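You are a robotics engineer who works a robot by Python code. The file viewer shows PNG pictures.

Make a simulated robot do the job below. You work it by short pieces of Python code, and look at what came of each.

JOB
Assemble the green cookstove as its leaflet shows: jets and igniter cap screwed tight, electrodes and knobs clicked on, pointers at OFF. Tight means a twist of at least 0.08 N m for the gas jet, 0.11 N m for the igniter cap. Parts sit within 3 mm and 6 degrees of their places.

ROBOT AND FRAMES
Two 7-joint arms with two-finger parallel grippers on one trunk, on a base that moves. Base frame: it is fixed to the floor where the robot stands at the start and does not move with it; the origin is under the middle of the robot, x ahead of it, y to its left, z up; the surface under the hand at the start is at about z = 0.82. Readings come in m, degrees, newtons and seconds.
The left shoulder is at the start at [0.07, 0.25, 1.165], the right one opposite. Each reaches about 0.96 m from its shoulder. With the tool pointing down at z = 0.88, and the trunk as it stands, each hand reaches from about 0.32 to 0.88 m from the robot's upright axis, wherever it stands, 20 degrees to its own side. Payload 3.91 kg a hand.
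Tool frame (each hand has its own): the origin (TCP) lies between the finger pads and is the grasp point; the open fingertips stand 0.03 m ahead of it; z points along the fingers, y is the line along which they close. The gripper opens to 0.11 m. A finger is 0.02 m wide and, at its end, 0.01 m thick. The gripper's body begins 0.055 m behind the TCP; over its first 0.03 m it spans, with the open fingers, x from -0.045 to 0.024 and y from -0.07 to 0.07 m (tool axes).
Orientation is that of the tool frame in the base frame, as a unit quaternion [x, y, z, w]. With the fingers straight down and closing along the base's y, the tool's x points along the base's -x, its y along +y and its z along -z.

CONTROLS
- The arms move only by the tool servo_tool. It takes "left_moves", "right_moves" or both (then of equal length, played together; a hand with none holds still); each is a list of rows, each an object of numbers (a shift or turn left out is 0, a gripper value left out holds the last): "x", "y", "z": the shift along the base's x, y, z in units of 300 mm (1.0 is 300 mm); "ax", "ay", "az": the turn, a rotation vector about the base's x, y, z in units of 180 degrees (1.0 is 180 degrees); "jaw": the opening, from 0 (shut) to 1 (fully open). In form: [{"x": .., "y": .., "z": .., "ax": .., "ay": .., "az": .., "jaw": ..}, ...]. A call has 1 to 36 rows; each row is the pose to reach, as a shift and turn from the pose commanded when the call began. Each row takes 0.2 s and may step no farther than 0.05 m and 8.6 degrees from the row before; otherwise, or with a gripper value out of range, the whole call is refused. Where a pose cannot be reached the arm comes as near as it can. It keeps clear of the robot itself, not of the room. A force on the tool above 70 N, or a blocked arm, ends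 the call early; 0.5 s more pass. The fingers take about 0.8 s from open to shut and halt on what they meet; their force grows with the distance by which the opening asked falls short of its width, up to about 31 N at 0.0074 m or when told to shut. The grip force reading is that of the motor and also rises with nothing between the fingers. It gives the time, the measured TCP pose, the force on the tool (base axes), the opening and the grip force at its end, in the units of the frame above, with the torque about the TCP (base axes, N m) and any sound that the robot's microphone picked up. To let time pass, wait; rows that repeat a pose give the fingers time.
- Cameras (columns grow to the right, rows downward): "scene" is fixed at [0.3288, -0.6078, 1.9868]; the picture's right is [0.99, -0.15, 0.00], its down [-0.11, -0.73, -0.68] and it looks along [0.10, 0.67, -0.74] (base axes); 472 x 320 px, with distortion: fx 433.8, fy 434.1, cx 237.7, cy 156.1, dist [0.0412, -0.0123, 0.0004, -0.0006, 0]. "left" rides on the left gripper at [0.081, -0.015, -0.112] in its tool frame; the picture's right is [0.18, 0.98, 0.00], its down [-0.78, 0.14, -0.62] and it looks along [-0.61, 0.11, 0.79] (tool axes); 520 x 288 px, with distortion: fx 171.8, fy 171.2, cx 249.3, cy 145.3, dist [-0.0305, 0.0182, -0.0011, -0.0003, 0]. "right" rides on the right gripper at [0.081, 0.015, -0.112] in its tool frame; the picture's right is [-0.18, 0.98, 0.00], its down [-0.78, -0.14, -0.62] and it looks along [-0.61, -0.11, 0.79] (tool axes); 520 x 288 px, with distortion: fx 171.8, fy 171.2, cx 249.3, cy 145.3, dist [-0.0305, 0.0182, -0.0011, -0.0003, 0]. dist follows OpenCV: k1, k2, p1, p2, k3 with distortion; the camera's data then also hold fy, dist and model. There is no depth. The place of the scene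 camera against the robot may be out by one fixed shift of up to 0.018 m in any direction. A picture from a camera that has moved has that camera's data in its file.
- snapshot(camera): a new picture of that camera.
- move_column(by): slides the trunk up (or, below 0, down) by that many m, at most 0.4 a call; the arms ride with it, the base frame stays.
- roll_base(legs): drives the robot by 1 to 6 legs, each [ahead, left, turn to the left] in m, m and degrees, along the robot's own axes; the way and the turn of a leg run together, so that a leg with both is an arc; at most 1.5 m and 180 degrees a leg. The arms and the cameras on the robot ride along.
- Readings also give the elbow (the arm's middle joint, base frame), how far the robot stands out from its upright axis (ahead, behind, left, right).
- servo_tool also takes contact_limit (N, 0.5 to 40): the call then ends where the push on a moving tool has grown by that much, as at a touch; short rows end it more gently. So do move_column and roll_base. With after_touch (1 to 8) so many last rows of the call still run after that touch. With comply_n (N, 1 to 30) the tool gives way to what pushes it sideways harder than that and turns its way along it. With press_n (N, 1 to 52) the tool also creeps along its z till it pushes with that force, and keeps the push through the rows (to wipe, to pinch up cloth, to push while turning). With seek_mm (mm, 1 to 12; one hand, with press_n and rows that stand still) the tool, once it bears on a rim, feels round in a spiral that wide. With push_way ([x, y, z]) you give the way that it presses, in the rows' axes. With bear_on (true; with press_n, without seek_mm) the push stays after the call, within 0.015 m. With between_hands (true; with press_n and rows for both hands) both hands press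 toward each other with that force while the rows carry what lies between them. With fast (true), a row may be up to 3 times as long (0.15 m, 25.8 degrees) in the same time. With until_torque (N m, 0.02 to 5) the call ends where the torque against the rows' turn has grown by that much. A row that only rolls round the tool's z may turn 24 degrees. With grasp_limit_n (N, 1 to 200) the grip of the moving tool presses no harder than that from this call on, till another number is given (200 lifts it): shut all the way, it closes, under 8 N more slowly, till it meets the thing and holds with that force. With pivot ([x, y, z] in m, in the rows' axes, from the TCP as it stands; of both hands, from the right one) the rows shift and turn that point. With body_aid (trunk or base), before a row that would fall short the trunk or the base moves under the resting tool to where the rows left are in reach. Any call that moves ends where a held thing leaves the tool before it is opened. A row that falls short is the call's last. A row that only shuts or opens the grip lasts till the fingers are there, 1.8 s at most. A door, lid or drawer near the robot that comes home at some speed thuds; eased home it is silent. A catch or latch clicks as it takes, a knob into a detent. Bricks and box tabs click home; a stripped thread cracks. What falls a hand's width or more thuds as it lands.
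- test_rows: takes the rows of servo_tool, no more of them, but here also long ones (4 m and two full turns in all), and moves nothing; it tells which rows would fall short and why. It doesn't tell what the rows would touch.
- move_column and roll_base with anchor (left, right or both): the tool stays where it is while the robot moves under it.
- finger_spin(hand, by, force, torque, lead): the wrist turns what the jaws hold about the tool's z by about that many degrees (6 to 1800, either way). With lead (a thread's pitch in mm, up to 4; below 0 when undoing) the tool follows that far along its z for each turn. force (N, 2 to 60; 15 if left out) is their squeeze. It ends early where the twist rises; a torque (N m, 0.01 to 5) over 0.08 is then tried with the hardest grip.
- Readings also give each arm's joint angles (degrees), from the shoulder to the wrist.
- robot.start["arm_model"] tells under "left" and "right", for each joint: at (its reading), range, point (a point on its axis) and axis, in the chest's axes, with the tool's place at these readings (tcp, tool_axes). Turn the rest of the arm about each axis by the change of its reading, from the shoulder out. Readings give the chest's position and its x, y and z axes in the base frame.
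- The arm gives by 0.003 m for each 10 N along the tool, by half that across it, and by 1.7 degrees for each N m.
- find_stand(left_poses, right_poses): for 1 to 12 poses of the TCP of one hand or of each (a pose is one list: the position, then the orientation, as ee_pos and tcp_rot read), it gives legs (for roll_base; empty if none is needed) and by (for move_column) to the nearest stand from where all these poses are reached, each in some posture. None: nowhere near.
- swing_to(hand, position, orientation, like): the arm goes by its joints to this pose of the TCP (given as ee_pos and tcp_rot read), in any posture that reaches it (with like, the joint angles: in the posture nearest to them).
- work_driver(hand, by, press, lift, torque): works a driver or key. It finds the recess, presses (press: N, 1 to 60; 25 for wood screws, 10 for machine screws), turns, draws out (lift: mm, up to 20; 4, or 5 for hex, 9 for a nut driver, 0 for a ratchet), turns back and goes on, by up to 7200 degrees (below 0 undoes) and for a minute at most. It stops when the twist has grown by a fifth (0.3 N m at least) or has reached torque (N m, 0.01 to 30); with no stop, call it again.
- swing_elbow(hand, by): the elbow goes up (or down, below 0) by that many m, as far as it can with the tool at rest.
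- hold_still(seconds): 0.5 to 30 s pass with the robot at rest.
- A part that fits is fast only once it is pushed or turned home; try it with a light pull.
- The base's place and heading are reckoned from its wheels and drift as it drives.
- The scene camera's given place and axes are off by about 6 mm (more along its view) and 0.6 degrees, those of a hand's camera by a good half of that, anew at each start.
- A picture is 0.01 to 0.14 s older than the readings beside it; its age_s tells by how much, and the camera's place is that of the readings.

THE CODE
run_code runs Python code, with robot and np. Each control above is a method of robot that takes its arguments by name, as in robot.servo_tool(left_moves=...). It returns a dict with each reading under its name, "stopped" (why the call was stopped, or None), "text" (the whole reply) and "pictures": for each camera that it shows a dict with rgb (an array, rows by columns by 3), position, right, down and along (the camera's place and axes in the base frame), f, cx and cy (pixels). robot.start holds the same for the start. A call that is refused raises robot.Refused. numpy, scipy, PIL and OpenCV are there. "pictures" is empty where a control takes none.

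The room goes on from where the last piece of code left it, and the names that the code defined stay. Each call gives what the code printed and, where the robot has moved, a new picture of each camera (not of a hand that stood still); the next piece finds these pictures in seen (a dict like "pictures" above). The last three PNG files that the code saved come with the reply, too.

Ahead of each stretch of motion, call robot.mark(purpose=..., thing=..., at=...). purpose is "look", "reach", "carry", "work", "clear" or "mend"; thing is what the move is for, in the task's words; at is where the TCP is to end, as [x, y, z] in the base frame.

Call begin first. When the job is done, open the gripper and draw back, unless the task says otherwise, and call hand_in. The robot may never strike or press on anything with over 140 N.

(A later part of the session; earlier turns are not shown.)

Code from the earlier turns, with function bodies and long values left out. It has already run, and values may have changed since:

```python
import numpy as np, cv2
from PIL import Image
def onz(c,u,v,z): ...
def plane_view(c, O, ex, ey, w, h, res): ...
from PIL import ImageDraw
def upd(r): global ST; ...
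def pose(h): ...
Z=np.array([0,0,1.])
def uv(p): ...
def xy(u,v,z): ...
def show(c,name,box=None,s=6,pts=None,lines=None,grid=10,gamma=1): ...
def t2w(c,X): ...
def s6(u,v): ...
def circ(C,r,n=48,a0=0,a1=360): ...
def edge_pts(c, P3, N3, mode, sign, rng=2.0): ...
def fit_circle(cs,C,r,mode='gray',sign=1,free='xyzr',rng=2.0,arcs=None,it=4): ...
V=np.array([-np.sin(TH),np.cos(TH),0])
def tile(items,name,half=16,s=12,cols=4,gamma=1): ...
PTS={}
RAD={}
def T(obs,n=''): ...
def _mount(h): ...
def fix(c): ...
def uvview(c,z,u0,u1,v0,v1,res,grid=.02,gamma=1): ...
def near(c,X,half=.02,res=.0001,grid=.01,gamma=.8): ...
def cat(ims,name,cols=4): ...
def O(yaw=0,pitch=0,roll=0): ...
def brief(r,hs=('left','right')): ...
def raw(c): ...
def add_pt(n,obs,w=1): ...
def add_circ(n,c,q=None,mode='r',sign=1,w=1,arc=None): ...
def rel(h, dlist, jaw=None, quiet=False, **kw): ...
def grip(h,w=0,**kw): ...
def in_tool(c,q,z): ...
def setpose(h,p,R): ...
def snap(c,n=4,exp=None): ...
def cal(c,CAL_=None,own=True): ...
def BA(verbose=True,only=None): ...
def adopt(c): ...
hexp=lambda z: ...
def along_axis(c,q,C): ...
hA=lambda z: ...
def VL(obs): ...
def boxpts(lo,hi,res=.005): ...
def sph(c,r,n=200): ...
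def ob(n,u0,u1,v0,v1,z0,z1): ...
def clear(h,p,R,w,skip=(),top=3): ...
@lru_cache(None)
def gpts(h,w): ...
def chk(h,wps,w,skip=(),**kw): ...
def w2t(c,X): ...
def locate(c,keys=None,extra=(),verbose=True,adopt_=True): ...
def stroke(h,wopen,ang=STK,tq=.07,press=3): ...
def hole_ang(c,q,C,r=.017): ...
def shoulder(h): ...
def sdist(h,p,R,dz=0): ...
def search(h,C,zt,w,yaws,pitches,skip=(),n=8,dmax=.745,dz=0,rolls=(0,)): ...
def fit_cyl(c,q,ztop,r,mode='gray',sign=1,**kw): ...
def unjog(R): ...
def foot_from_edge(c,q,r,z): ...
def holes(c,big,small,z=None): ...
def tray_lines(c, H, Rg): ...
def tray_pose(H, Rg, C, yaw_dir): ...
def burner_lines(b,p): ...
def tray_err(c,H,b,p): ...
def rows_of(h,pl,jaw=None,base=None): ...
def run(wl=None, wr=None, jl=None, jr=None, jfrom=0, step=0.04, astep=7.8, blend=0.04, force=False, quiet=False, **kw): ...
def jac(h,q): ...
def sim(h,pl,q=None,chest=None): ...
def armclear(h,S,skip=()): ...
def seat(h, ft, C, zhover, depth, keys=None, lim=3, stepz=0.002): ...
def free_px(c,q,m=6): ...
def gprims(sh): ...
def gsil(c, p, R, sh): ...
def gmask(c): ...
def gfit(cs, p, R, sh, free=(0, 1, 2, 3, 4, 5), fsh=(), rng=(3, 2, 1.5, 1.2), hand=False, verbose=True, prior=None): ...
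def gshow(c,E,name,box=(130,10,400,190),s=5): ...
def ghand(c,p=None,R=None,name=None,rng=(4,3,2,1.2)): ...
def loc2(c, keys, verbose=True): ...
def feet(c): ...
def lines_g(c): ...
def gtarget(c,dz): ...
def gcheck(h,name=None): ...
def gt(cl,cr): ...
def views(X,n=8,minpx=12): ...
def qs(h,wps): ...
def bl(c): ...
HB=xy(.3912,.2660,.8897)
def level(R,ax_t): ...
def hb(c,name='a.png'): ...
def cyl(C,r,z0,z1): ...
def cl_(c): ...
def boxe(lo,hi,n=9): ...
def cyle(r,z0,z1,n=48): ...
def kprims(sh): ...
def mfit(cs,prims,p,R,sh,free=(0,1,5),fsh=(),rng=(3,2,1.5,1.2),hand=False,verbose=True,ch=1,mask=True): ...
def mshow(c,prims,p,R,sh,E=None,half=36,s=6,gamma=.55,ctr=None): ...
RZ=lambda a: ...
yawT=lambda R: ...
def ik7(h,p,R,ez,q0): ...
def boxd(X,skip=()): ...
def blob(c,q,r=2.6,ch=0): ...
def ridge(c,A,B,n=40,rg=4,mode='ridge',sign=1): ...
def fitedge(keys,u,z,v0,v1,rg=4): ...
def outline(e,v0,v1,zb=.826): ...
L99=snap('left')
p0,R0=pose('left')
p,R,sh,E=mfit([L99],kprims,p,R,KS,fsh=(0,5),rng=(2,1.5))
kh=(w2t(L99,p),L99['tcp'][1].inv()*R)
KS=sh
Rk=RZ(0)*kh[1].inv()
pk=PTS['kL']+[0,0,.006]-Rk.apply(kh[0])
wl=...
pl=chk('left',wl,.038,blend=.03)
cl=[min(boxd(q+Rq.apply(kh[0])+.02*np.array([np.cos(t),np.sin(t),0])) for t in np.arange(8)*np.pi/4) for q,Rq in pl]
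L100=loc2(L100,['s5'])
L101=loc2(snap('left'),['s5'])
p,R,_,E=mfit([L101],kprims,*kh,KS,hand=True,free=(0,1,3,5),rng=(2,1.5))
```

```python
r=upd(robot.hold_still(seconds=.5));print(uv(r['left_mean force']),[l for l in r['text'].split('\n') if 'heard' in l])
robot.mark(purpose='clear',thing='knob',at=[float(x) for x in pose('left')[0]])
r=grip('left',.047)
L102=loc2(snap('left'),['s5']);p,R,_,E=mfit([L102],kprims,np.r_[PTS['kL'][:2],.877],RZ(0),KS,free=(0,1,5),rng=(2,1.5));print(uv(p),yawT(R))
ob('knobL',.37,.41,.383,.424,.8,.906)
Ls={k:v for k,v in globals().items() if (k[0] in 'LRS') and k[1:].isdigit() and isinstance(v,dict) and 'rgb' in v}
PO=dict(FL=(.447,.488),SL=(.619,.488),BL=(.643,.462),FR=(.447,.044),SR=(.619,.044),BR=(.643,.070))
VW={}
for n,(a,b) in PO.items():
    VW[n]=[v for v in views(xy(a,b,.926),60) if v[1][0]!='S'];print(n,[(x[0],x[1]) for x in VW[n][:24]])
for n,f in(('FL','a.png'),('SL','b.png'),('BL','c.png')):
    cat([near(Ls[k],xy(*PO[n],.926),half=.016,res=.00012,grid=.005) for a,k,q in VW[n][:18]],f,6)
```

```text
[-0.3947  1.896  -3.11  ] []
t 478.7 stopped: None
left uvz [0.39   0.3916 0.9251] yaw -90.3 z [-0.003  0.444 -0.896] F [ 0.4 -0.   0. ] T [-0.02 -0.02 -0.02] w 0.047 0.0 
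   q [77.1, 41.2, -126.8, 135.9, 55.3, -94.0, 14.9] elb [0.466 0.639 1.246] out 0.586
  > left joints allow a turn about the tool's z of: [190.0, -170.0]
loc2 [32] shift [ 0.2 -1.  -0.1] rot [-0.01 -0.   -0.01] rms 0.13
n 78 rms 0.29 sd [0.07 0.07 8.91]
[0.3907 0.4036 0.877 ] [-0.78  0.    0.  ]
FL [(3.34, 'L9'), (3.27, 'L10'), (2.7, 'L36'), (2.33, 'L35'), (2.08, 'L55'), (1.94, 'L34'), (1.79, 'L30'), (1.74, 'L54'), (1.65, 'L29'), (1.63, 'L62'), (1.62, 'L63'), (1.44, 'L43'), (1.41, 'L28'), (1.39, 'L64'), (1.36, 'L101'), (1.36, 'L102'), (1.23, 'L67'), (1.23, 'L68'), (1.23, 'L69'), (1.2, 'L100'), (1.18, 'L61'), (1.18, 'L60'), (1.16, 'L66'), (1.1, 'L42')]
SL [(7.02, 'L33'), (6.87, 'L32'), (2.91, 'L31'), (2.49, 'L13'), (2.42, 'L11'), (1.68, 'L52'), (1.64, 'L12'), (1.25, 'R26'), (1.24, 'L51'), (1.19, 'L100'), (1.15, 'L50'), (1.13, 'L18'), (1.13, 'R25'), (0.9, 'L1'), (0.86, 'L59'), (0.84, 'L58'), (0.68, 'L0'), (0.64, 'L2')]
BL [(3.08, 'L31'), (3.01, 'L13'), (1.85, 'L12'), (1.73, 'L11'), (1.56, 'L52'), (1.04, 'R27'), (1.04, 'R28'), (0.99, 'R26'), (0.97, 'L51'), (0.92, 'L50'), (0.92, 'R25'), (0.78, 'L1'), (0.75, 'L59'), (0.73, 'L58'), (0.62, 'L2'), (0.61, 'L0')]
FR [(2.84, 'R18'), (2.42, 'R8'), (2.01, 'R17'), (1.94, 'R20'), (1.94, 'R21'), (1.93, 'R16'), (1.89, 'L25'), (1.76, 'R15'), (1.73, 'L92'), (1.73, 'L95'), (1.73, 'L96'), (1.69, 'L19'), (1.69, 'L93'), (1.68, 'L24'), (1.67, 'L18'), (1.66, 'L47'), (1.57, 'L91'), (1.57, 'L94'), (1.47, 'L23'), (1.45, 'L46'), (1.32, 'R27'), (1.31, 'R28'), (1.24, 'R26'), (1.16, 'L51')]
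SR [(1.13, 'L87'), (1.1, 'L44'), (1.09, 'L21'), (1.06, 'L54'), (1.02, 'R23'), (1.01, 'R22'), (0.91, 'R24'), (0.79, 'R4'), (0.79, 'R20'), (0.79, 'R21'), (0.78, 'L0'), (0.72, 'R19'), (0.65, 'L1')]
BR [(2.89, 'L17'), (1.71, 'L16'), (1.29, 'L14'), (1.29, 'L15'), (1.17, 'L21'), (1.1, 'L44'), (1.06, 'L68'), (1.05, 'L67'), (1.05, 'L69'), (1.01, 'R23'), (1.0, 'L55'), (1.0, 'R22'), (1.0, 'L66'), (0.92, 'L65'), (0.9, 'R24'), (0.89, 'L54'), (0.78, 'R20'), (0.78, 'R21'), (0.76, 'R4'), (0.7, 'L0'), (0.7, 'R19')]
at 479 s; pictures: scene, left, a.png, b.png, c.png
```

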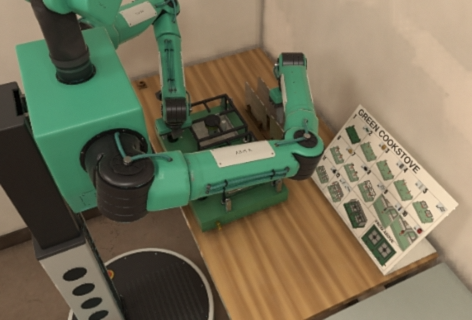

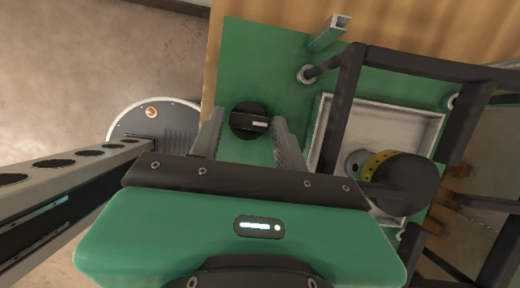

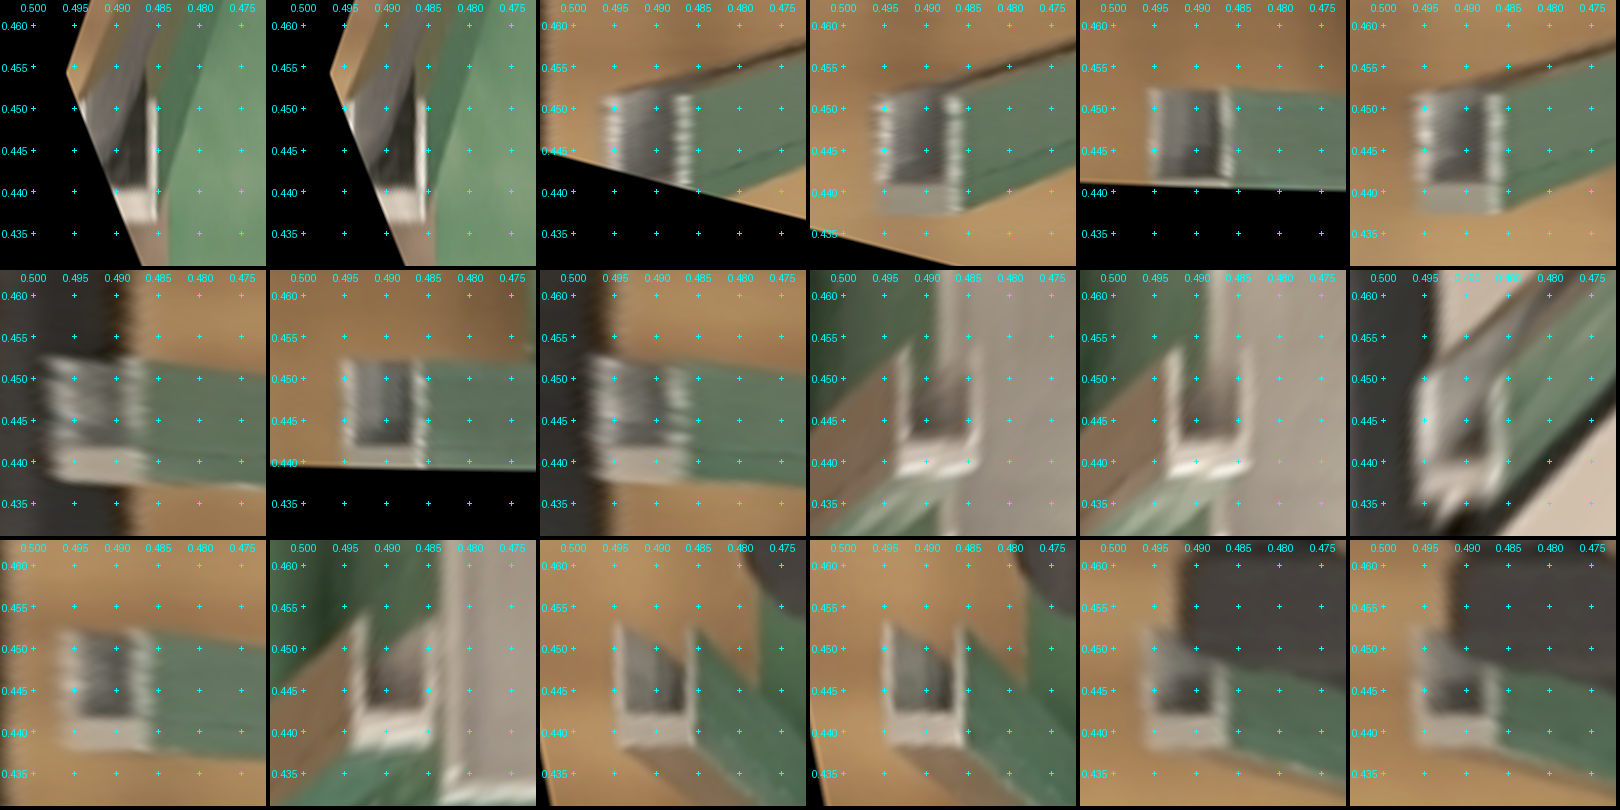

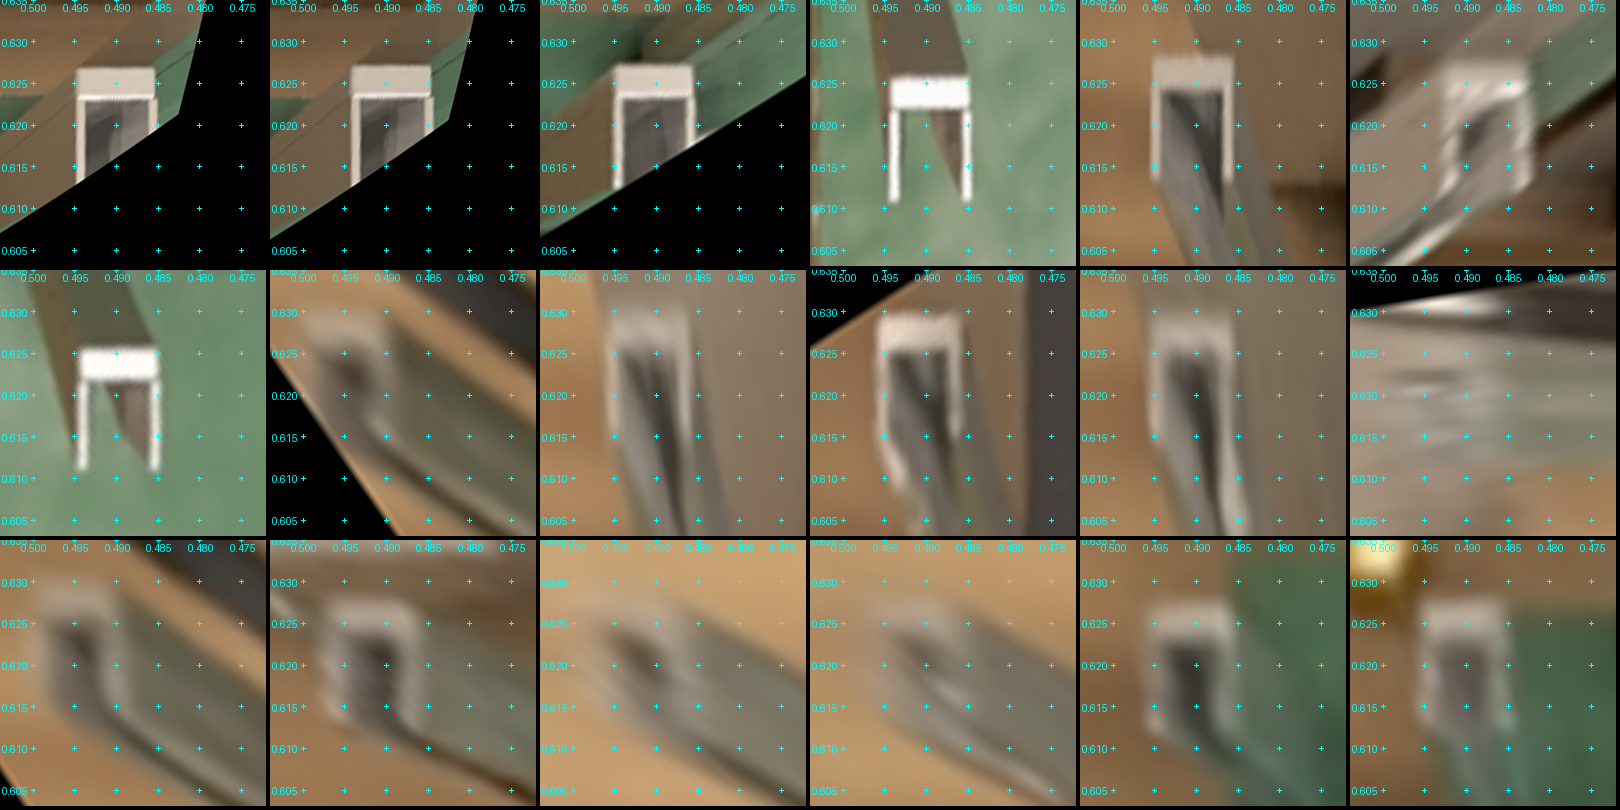

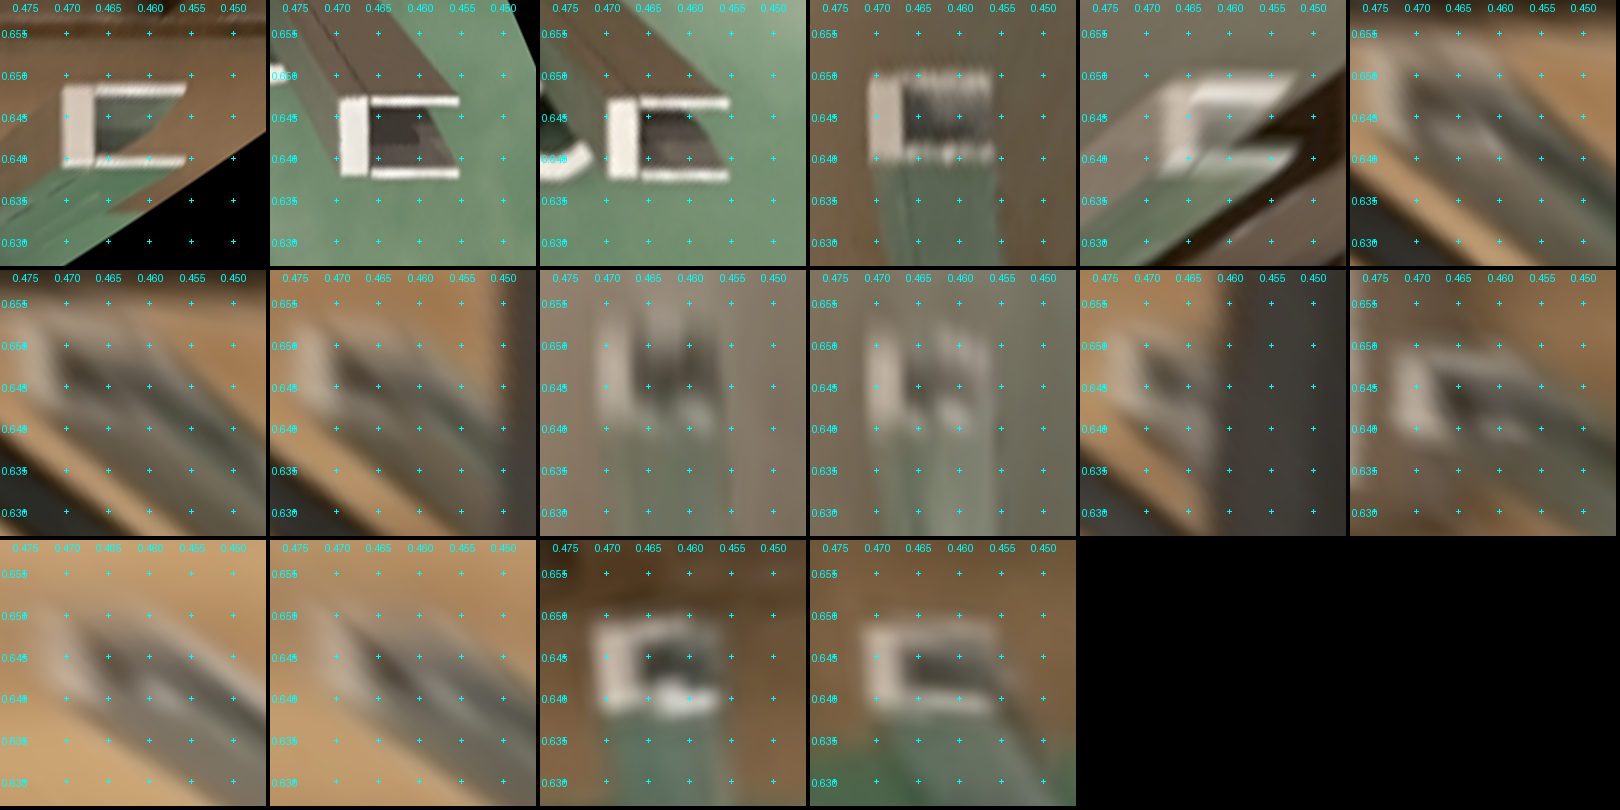

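```python
ZP=.9268
PO=dict(FL=(.4415,.4895),SL=(.6232,.4897),BL=(.6437,.4662),FR=(.4425,.042),SR=(.6242,.0422),BR=(.6446,.0661))
sel=dict(FL=['L9','L55','L54','L62','L101','L102'],SL=['L33','L31','L13','L11','L12','L100'],BL=['L31','L13','L12','L11','L52','L51'],FR=['R18','R8','R17','R21','L92','L19'],SR=['L87','L44','L21','L54','R23','R21'],BR=['L17','L16','L14','L15','L21','L68'])
cat([near(Ls[k],xy(*PO[n],ZP),half=.014,res=.00011,grid=.005) for n in('FL','SL','BL') for k in sel[n]],'a.png',6)
cat([near(Ls[k],xy(*PO[n],ZP),half=.014,res=.00011,grid=.005) for n in('FR','SR','BR') for k in sel[n]],'b.png',6)
```

```text
at 479 s; pictures: a.png, b.png
```

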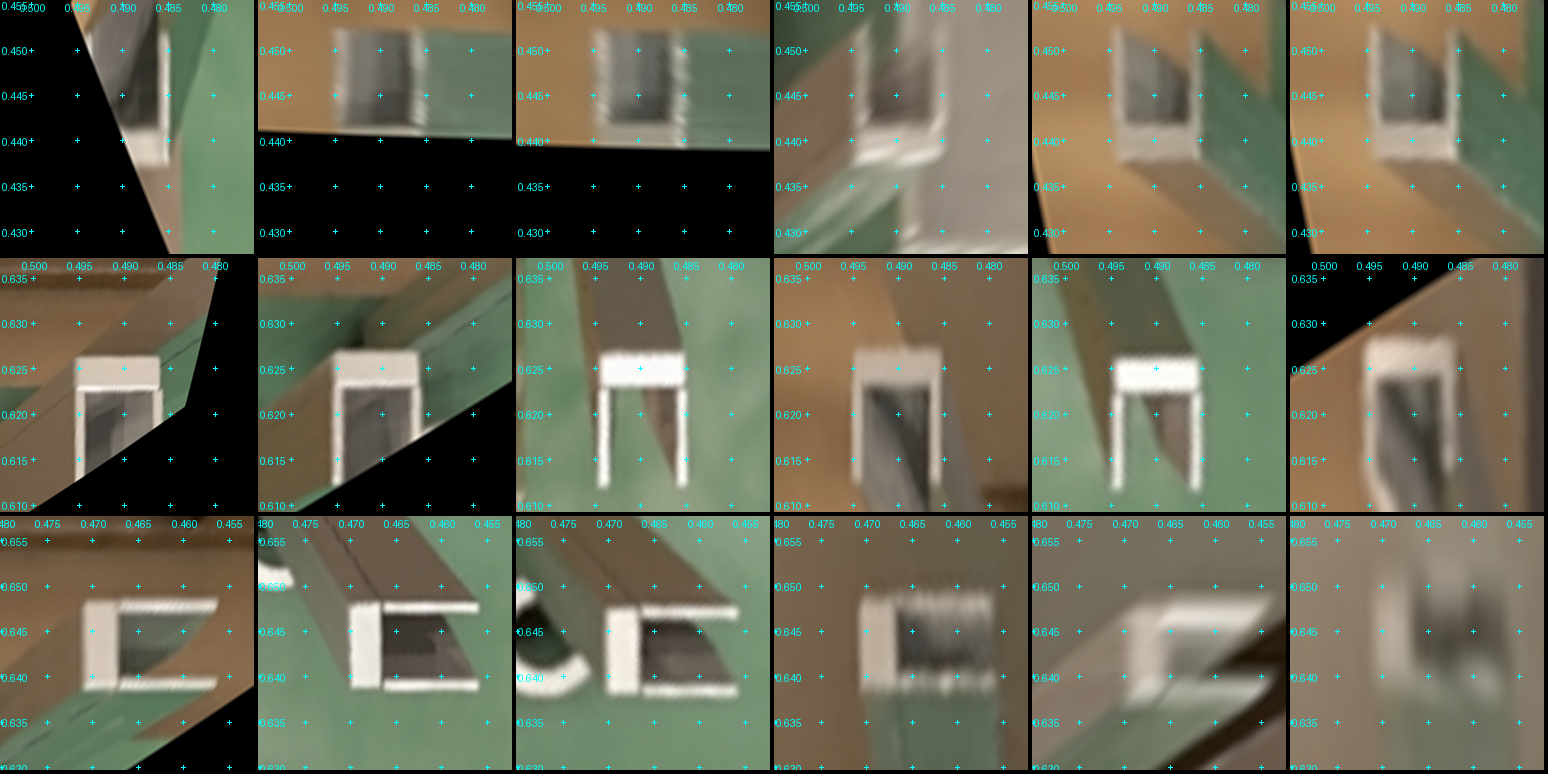

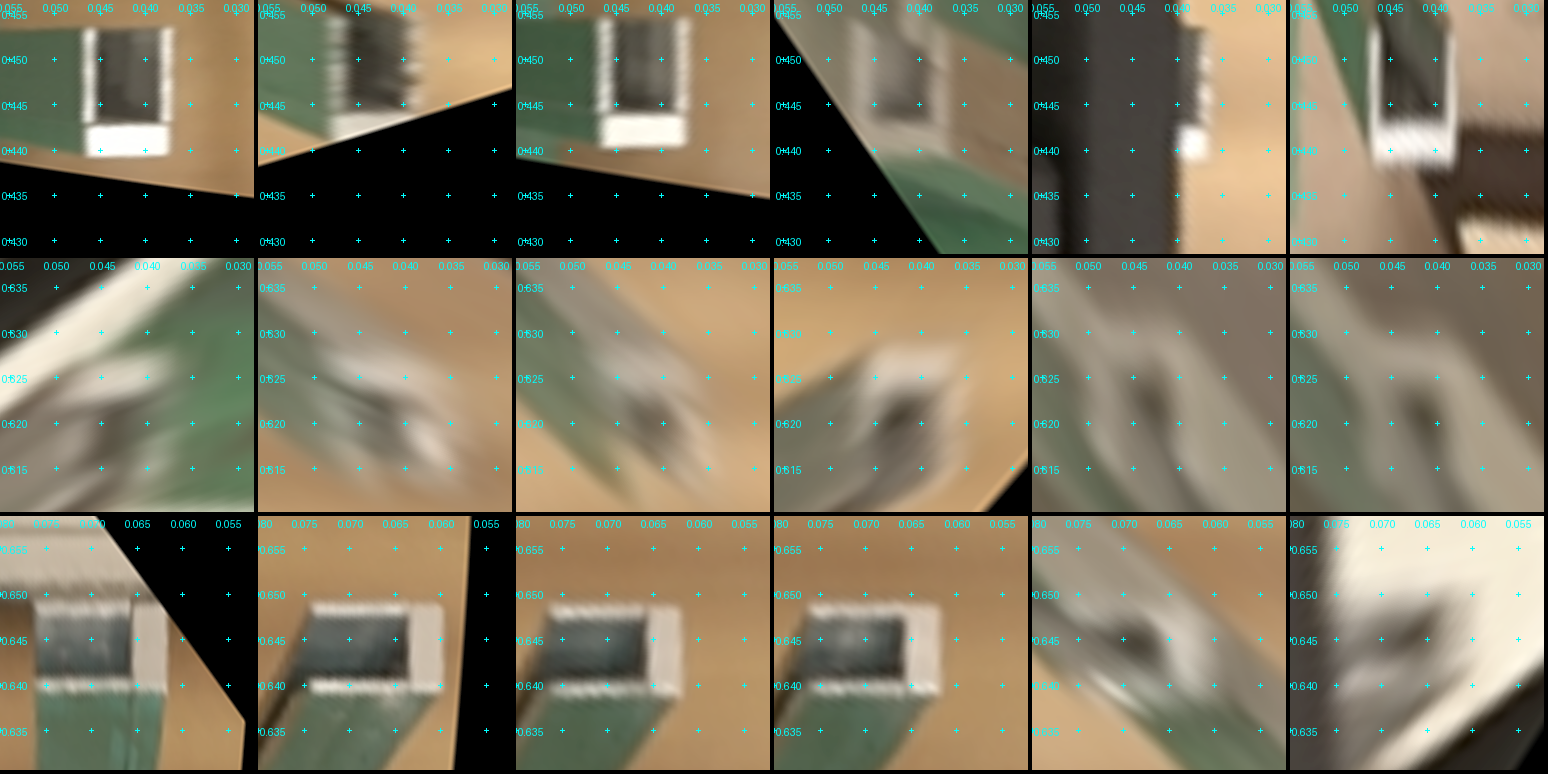

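```python
PO={k:xy(*v,ZP) for k,v in dict(FL=(.4418,.4897),SL=(.6229,.49),BL=(.6434,.4666),FR=(.4429,.042),SR=(.6238,.0422),BR=(.6443,.0655)).items()}
def vzview(c,u,v0,v1,z0=.81,z1=.96,res=.0004,grid=.01,gamma=.7):
    c=cal(c);im=plane_view(c,xy(u,v1,z1),-V,-Z,v1-v0,z1-z0,res);im=(255*(im/255.)**gamma).astype(np.uint8);im=Image.fromarray(im);d=ImageDraw.Draw(im)
    for z in np.arange(np.ceil(z0/grid)*grid,z1,grid):
        b=(z1-z)/res;d.text((2,b-5),'%.2f'%z,fill=(0,255,255))
        for y in np.arange(np.ceil(v0/grid)*grid,v1,grid):
            a=(v1-y)/res;d.point((a,b),fill=(0,255,255));d.point((a+1,b),fill=(0,255,255))
    for i,y in enumerate(np.arange(np.ceil(v0/grid)*grid,v1,grid)):
        if round(y/grid)%2==0: d.text(((v1-y)/res-10,2),'%.2f'%y,fill=(0,255,255))
    return im
for nm,X in(('R end',xy(.7255,.128,.88)),('gap',xy(.7255,.323,.88)),('L end',xy(.7255,.52,.88)),('back R',xy(.785,.124,.88)),('back L',xy(.785,.524,.88))):
    print(nm,[(a,b) for a,b,c in views(X,60) if b[0]!='S'][:26])
```

```text
R end [(1.63, 'L22'), (1.29, 'L17'), (1.28, 'L45'), (1.24, 'R14'), (1.21, 'L28'), (1.11, 'L16'), (1.09, 'L21'), (0.92, 'L14'), (0.92, 'L15'), (0.84, 'L44'), (0.82, 'L81'), (0.82, 'L82'), (0.8, 'L9'), (0.8, 'L10'), (0.77, 'L80'), (0.71, 'R23'), (0.7, 'L2'), (0.7, 'R22'), (0.66, 'R24'), (0.59, 'R20'), (0.59, 'R21'), (0.58, 'R4'), (0.58, 'L67'), (0.58, 'L68'), (0.58, 'L69'), (0.57, 'L66')]
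gap [(1.76, 'L9'), (1.74, 'L10'), (1.22, 'L7'), (1.22, 'L8'), (1.1, 'L52'), (1.03, 'R11'), (1.0, 'R10'), (0.99, 'L6'), (0.97, 'R9'), (0.92, 'R8'), (0.91, 'L25'), (0.88, 'L24'), (0.81, 'L23'), (0.8, 'R18'), (0.78, 'L47'), (0.77, 'L101'), (0.77, 'L102'), (0.72, 'L46'), (0.7, 'L84'), (0.7, 'L100'), (0.69, 'R17'), (0.69, 'L62'), (0.69, 'L63'), (0.68, 'R16'), (0.68, 'L83'), (0.66, 'R15')]
L end [(2.24, 'L57'), (1.68, 'L13'), (1.37, 'L56'), (1.24, 'L12'), (1.08, 'L39'), (1.0, 'L31'), (0.85, 'L51'), (0.8, 'L50'), (0.72, 'R27'), (0.72, 'R28'), (0.7, 'R26'), (0.66, 'R25'), (0.57, 'L1'), (0.53, 'L59'), (0.52, 'L58'), (0.48, 'L0'), (0.46, 'L2')]
back R [(1.13, 'L30'), (1.09, 'L34'), (1.06, 'L29'), (1.0, 'L9'), (1.0, 'L14'), (0.99, 'L10'), (0.99, 'L15'), (0.96, 'L28'), (0.91, 'R14'), (0.9, 'L21'), (0.73, 'L20'), (0.73, 'L81'), (0.73, 'L82'), (0.7, 'L80'), (0.6, 'L2'), (0.6, 'R22'), (0.6, 'R23'), (0.56, 'R24'), (0.5, 'R4'), (0.48, 'R19')]
back L [(1.89, 'L13'), (1.35, 'L12'), (1.31, 'L57'), (1.2, 'L3'), (1.0, 'L56'), (0.84, 'L39'), (0.72, 'L51'), (0.69, 'L50'), (0.61, 'R27'), (0.61, 'R28'), (0.6, 'R26'), (0.58, 'R25'), (0.5, 'L1')]
at 479 s; pictures: none, as the robot has not moved
```

```python
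cat([vzview(Ls[k],.7255,.10,.20,res=.0004) for k in('L22','L17','L45','L28','L16','L21','L14','L44','R23','R21','L2','L9')],'a.png',6)
cat([vzview(Ls[k],.7255,.275,.375,res=.0004) for k in('L9','L7','L52','R11','R10','L6','R8','L25','L23','R18','L47','L102')],'b.png',6)
cat([vzview(Ls[k],.7265,.45,.55,res=.0004) for k in('L57','L56','L39','L31','L51','R27')]+[vzview(Ls[k],.7865,.45,.55,res=.0004) for k in('L13','L12','L57','L3','L56','L39')],'c.png',6)
```

```text
at 479 s; pictures: a.png, b.png, c.png
```

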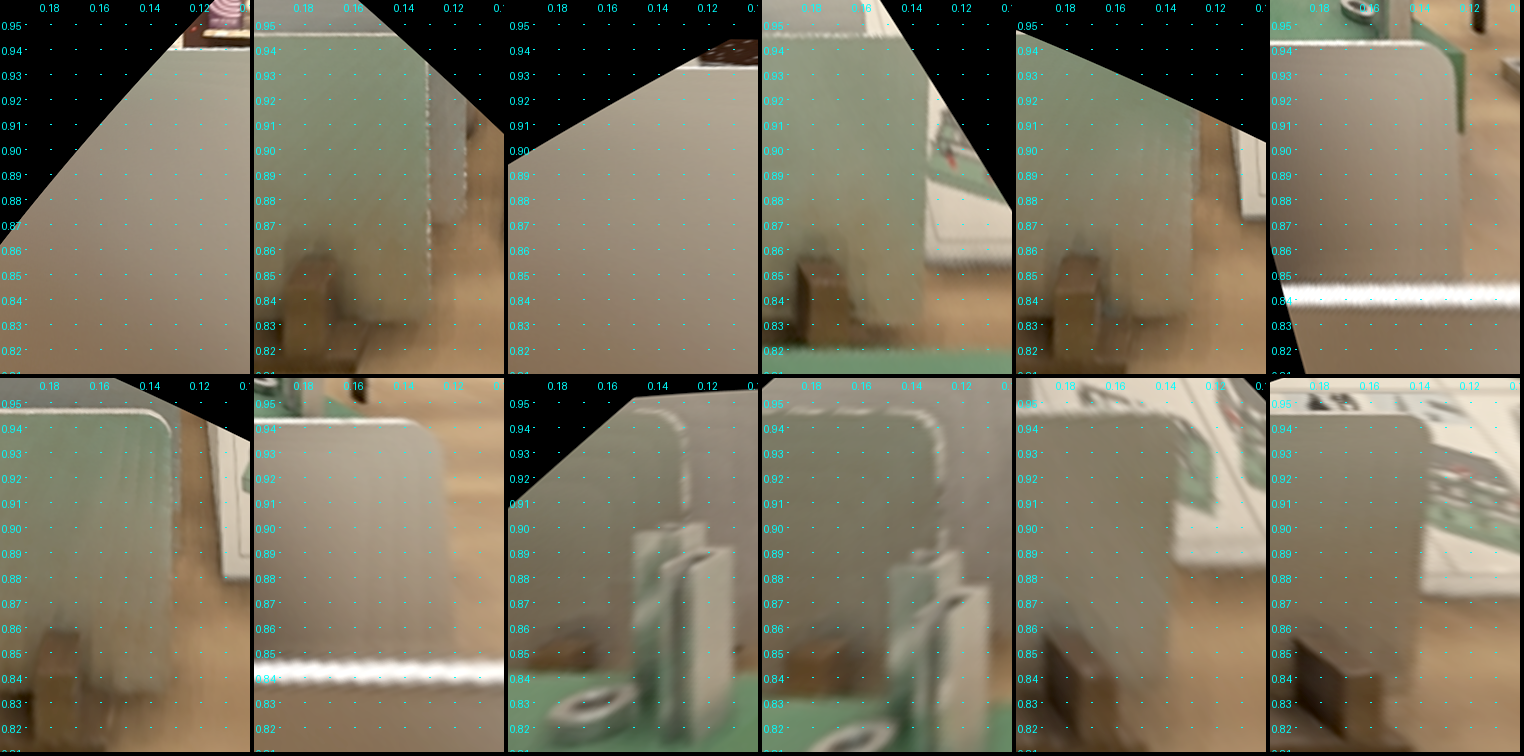

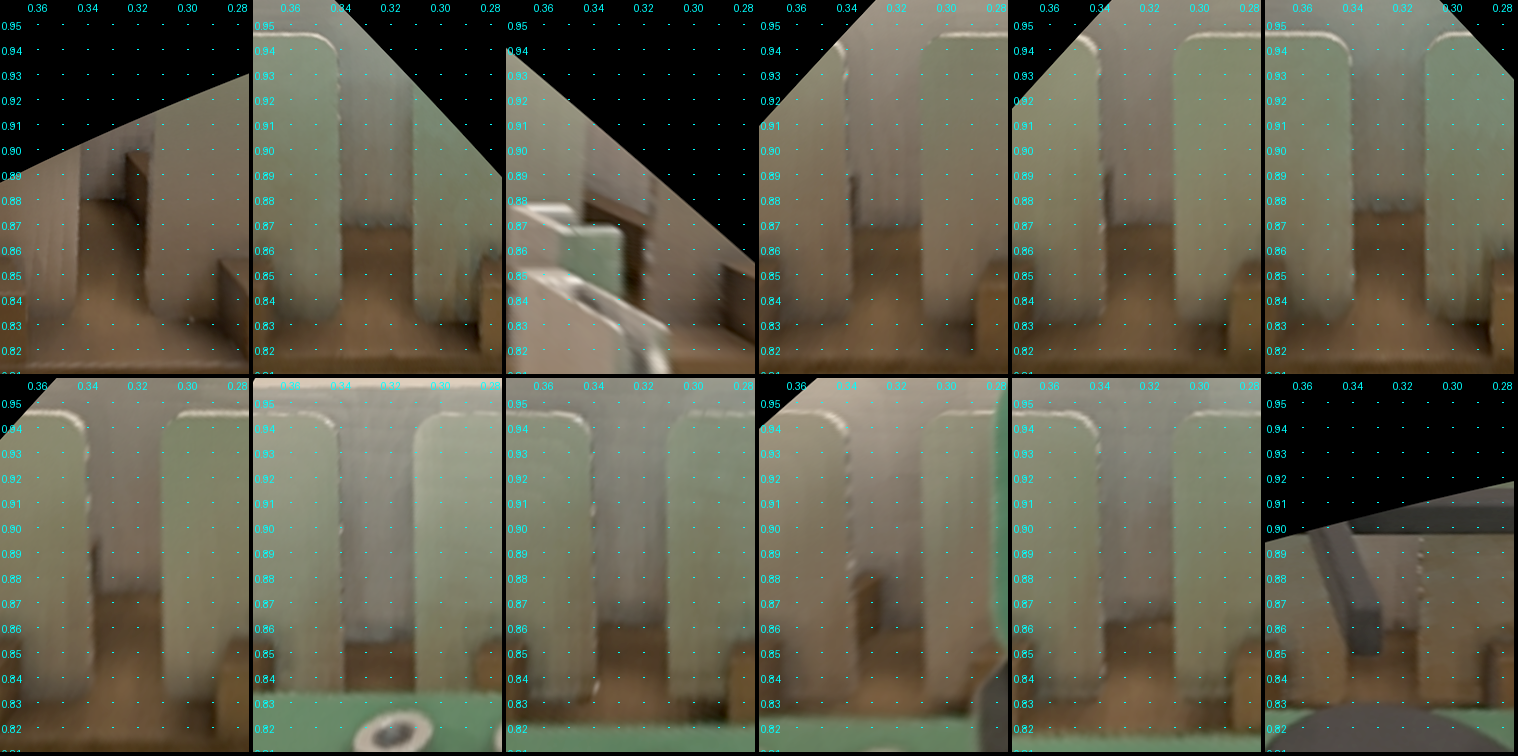

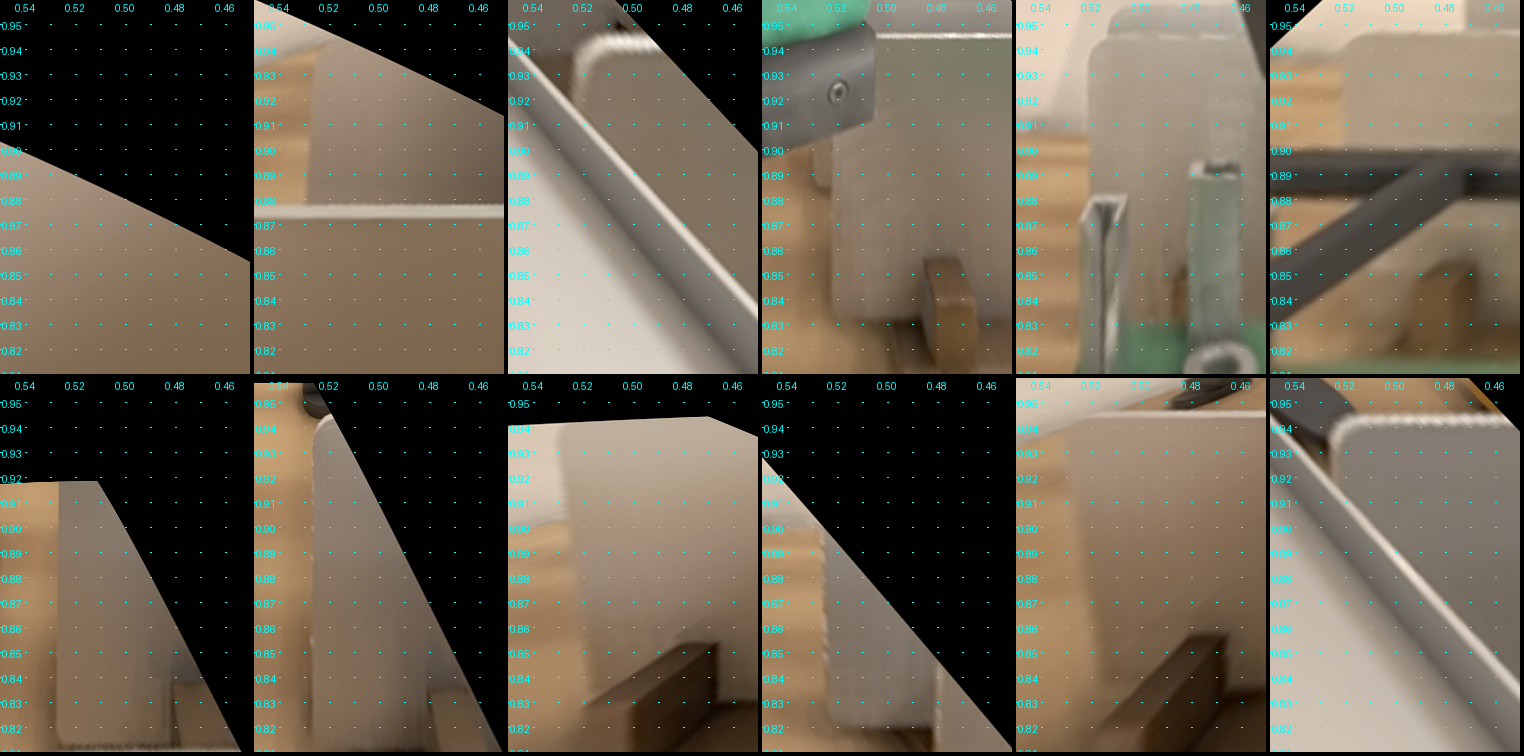

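```python
p0,R0=pose('left')
wl=[(p0+xy(0,-.012,.035),R0),(xy(.395,.345,1.012),O(-90,-26)),(xy(.52,.39,1.025),O(-90,-12)),(xy(.69,.43,1.02),O(-90,-2)),(xy(.727,.43,.998),O(-90))]
pl=chk('left',wl,.047,skip=('knobL',),blend=.03);print(min(sdist('left',*x) for x in pl),[clear('left',p,R,.047,('knobL',))[0] for p,R in pl[:6]])
robot.mark(purpose='reach',thing='left side windshield',at=[float(x) for x in wl[-1][0]])
r=run(wl,jl=.026,jfrom=4,blend=.03)
L103=loc2(snap('left'),['s1','s2']);R31=loc2(snap('right'),['s2','s3'])
def plate(sh):
    L,H,t,rc=sh;P=[]
    for s in(-1,1):
        for sx,sz,a0 in((1,1,0),(-1,1,90),(-1,-1,180),(1,-1,270)):
            for a in np.radians(a0+np.linspace(0,90,7)): P.append([sx*(L-rc)+rc*np.cos(a),s*t,H/2+sz*(H/2-rc)+rc*np.sin(a)])
        P.append(P[-28])
    return np.array(P)
def pls(p,R,sh): P=p+R.apply(plate(sh));return [np.vstack([a+np.linspace(0,1,8)[:,None]*(b-a) for a,b in zip(Q[:-1],Q[1:])]) for Q in(P[:29],P[29:])]
SS=[.09,.115,.0015,.012];SB=[.2,.115,.0015,.012]
ln=pls(xy(.727,.43,.831),RZ(90),SS)+pls(xy(.727,.2205,.831),RZ(90),SS)+pls(xy(.7865,.325,.831),RZ(90),SB)
show(L103,'a.png',s=3,grid=20,lines=ln,gamma=.8);show(L103,'b.png',s=3,grid=20,gamma=.8)
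```

```text
13 rows; min clearance [(0.0097, 'fing', 'gL', 0), (0.0099, 'fing', 'gL', 1), (0.0124, 'tips', 'gL', 2)]
0.3014856007157818 [(0.0097, 'fing', 'gL'), (0.0099, 'fing', 'gL'), (0.0124, 'tips', 'gL'), (0.021, 'tips', 'gL'), (0.0245, 'tips', 'gL'), (0.0281, 'tips', 'gL')]
t 481.8 stopped: None
left uvz [0.7258 0.4306 0.9985] yaw -89.8 z [-0.003  0.    -1.   ] F [0.6 0.3 0.5] T [ 0.01 -0.02  0.01] w 0.0262 0.0 
   q [87.2, 46.4, -105.6, 90.2, 87.6, -72.4, -45.4] elb [0.454 0.662 1.303] out 0.609
  > left joints allow a turn about the tool's z of: [120.0, -220.0]
loc2 [16, 12] shift [0.5 0.6 1.4] rot [-0.05  0.   -0.05] rms 0.33
loc2 [33, 16] shift [-0.   1.4  0.3] rot [ 0.03  0.01 -0.01] rms 0.12
at 482 s; pictures: scene, left, a.png, b.png
```

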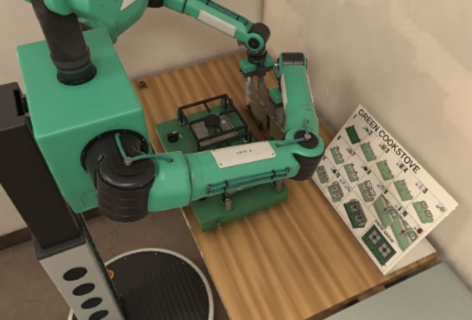

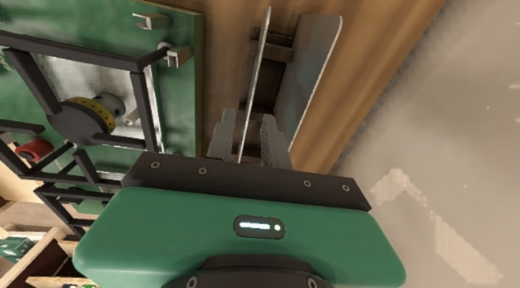

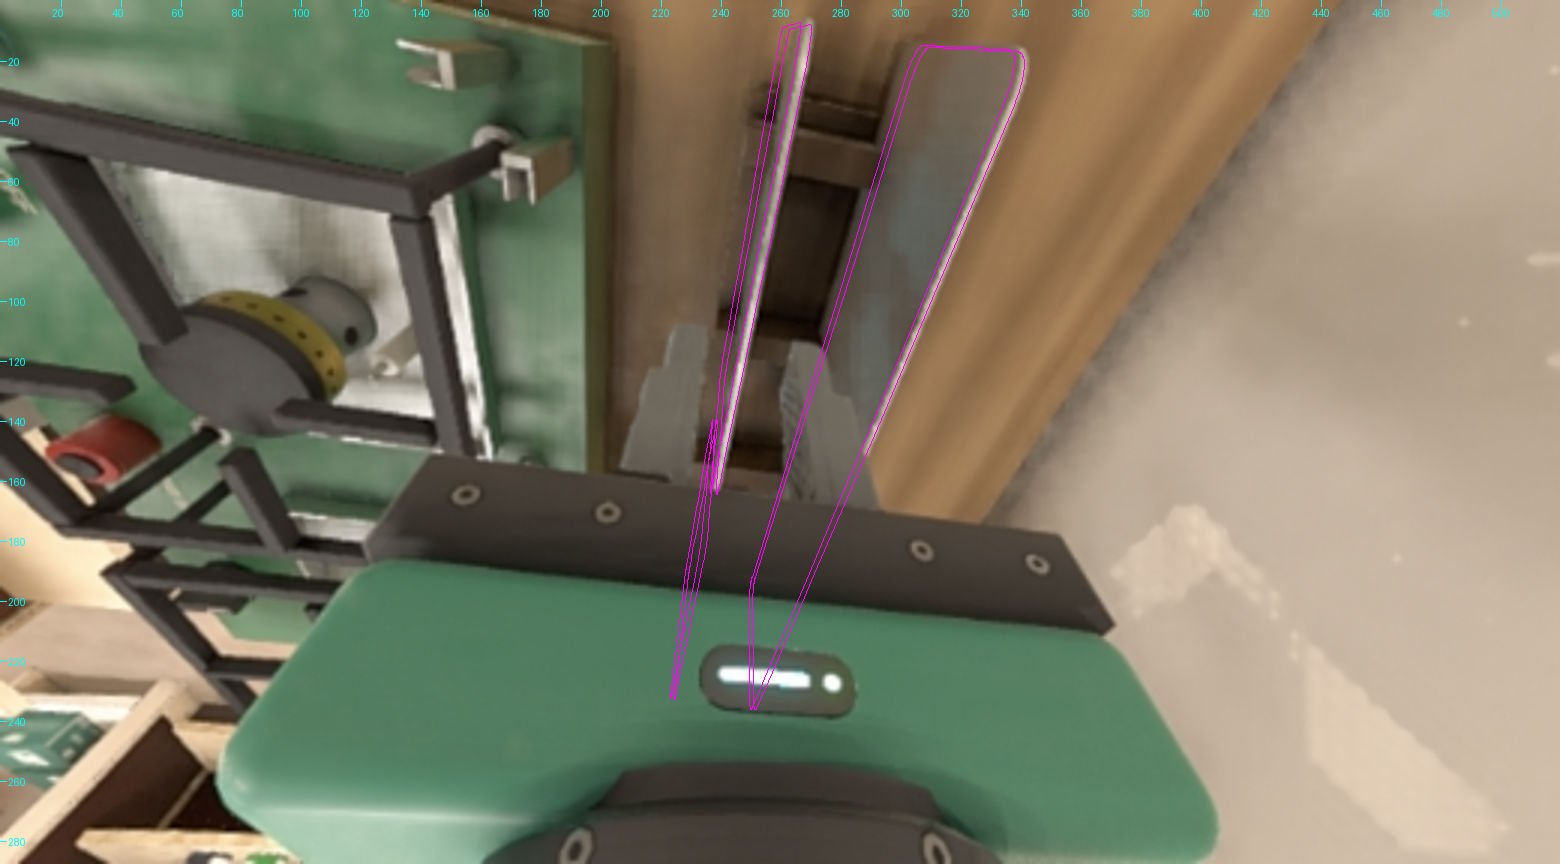

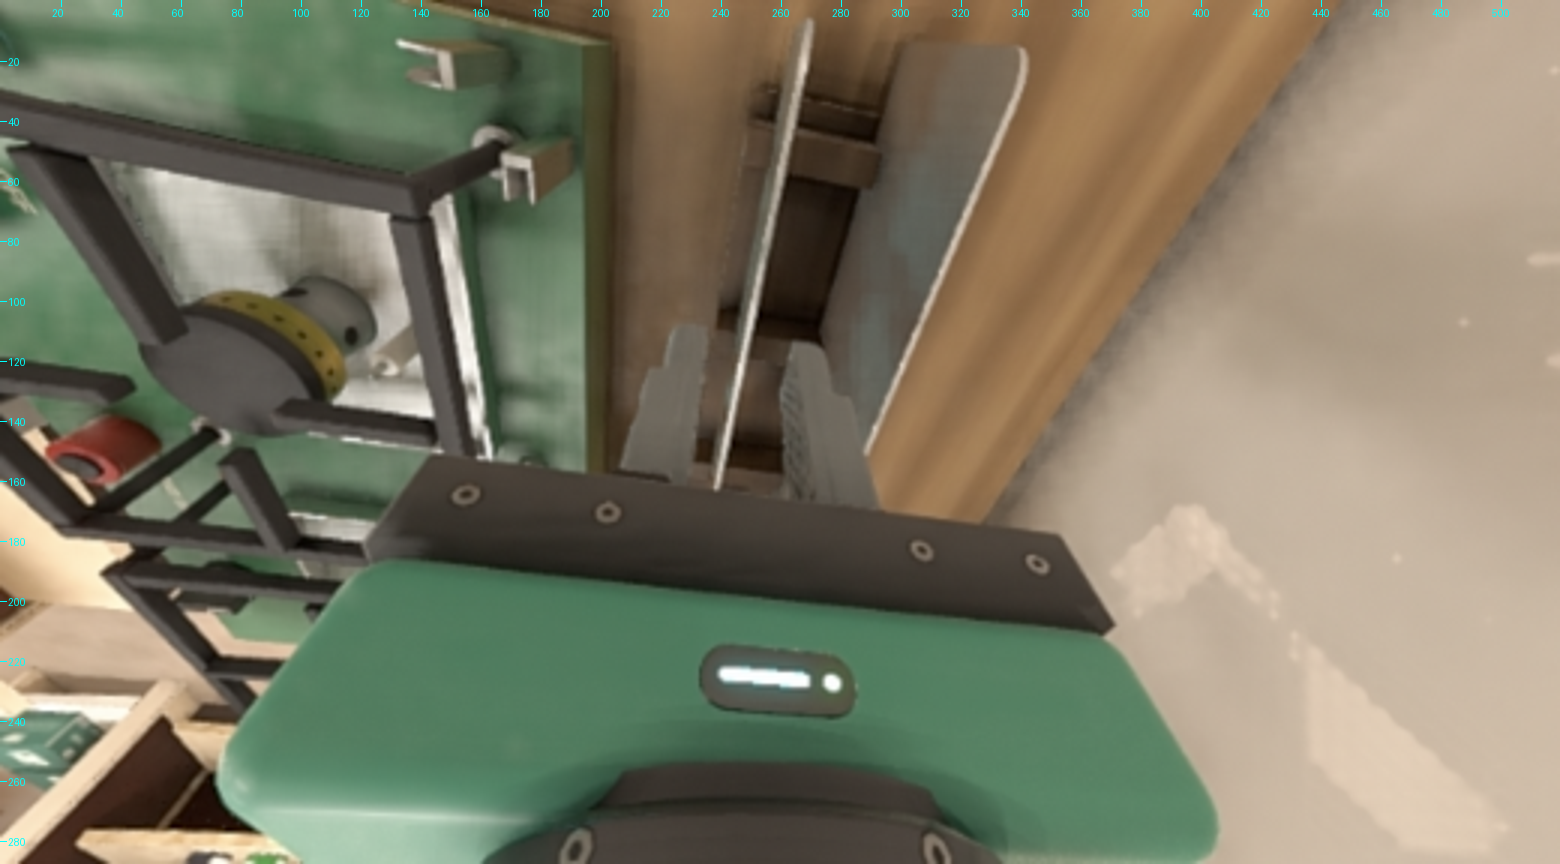

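```python
gl=xy(.7271,.44,.9535);gr=xy(.727,.2305,.9535)
robot.mark(purpose='reach',thing='side windshields',at=[float(x) for x in gl])
r=run([(gl,O(-90))],[(gr,O(-90))],step=.025)
L104=snap('left');R32=snap('right')
def edge_y(c,z=.946):
    # top edge of the shield in the tool's frame: offset y at the TCP and its angle
    q=ridge(c,t2w(c,[.066,0,c['tcp'][0][2]-z]),t2w(c,[-.03,0,c['tcp'][0][2]-z]),rg=5);X=np.array([w2t(c,onz(c,*x,z)) for x in q]);k=np.polyfit(X[:,0],X[:,1],1);return len(q),round(k[1]*1000,2),round(np.degrees(k[0]),2)
print(edge_y(L104),edge_y(R32))
cat([show(L104,None,(200,0,310,170),5,gamma=.8),show(R32,None,(190,0,300,170),5,gamma=.8)],'a.png',2)
```

```text
t 483.2 stopped: None
left uvz [0.7268 0.441  0.9518] yaw -89.8 z [-0.001  0.004 -1.   ] F [-0.1 -0.4  0. ] T [-0.01 -0.01  0.  ] w 0.0262 0.0 
   q [82.7, 45.7, -106.0, 87.0, 85.3, -68.6, -46.8] elb [0.455 0.657 1.28 ] out 0.605
right uvz [0.726  0.2293 0.9523] yaw -90.1 z [ 0.003 -0.    -1.   ] F [-0.4 -0.2 -0.6] T [0.02 0.03 0.02] w 0.0298 0.1 
   q [72.3, 0.0, -90.2, 63.6, -106.2, 81.8, -25.0] elb [ 0.548 -0.096  1.204] out 0.605
  > left joints allow a turn about the tool's z of: [120.0, -220.0]
  > right joints allow a turn about the tool's z of: [220.0, -140.0]
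(39, np.float64(-0.02), np.float64(0.28)) (39, np.float64(1.05), np.float64(-0.18))
at 483 s; pictures: scene, right, left, a.png
```

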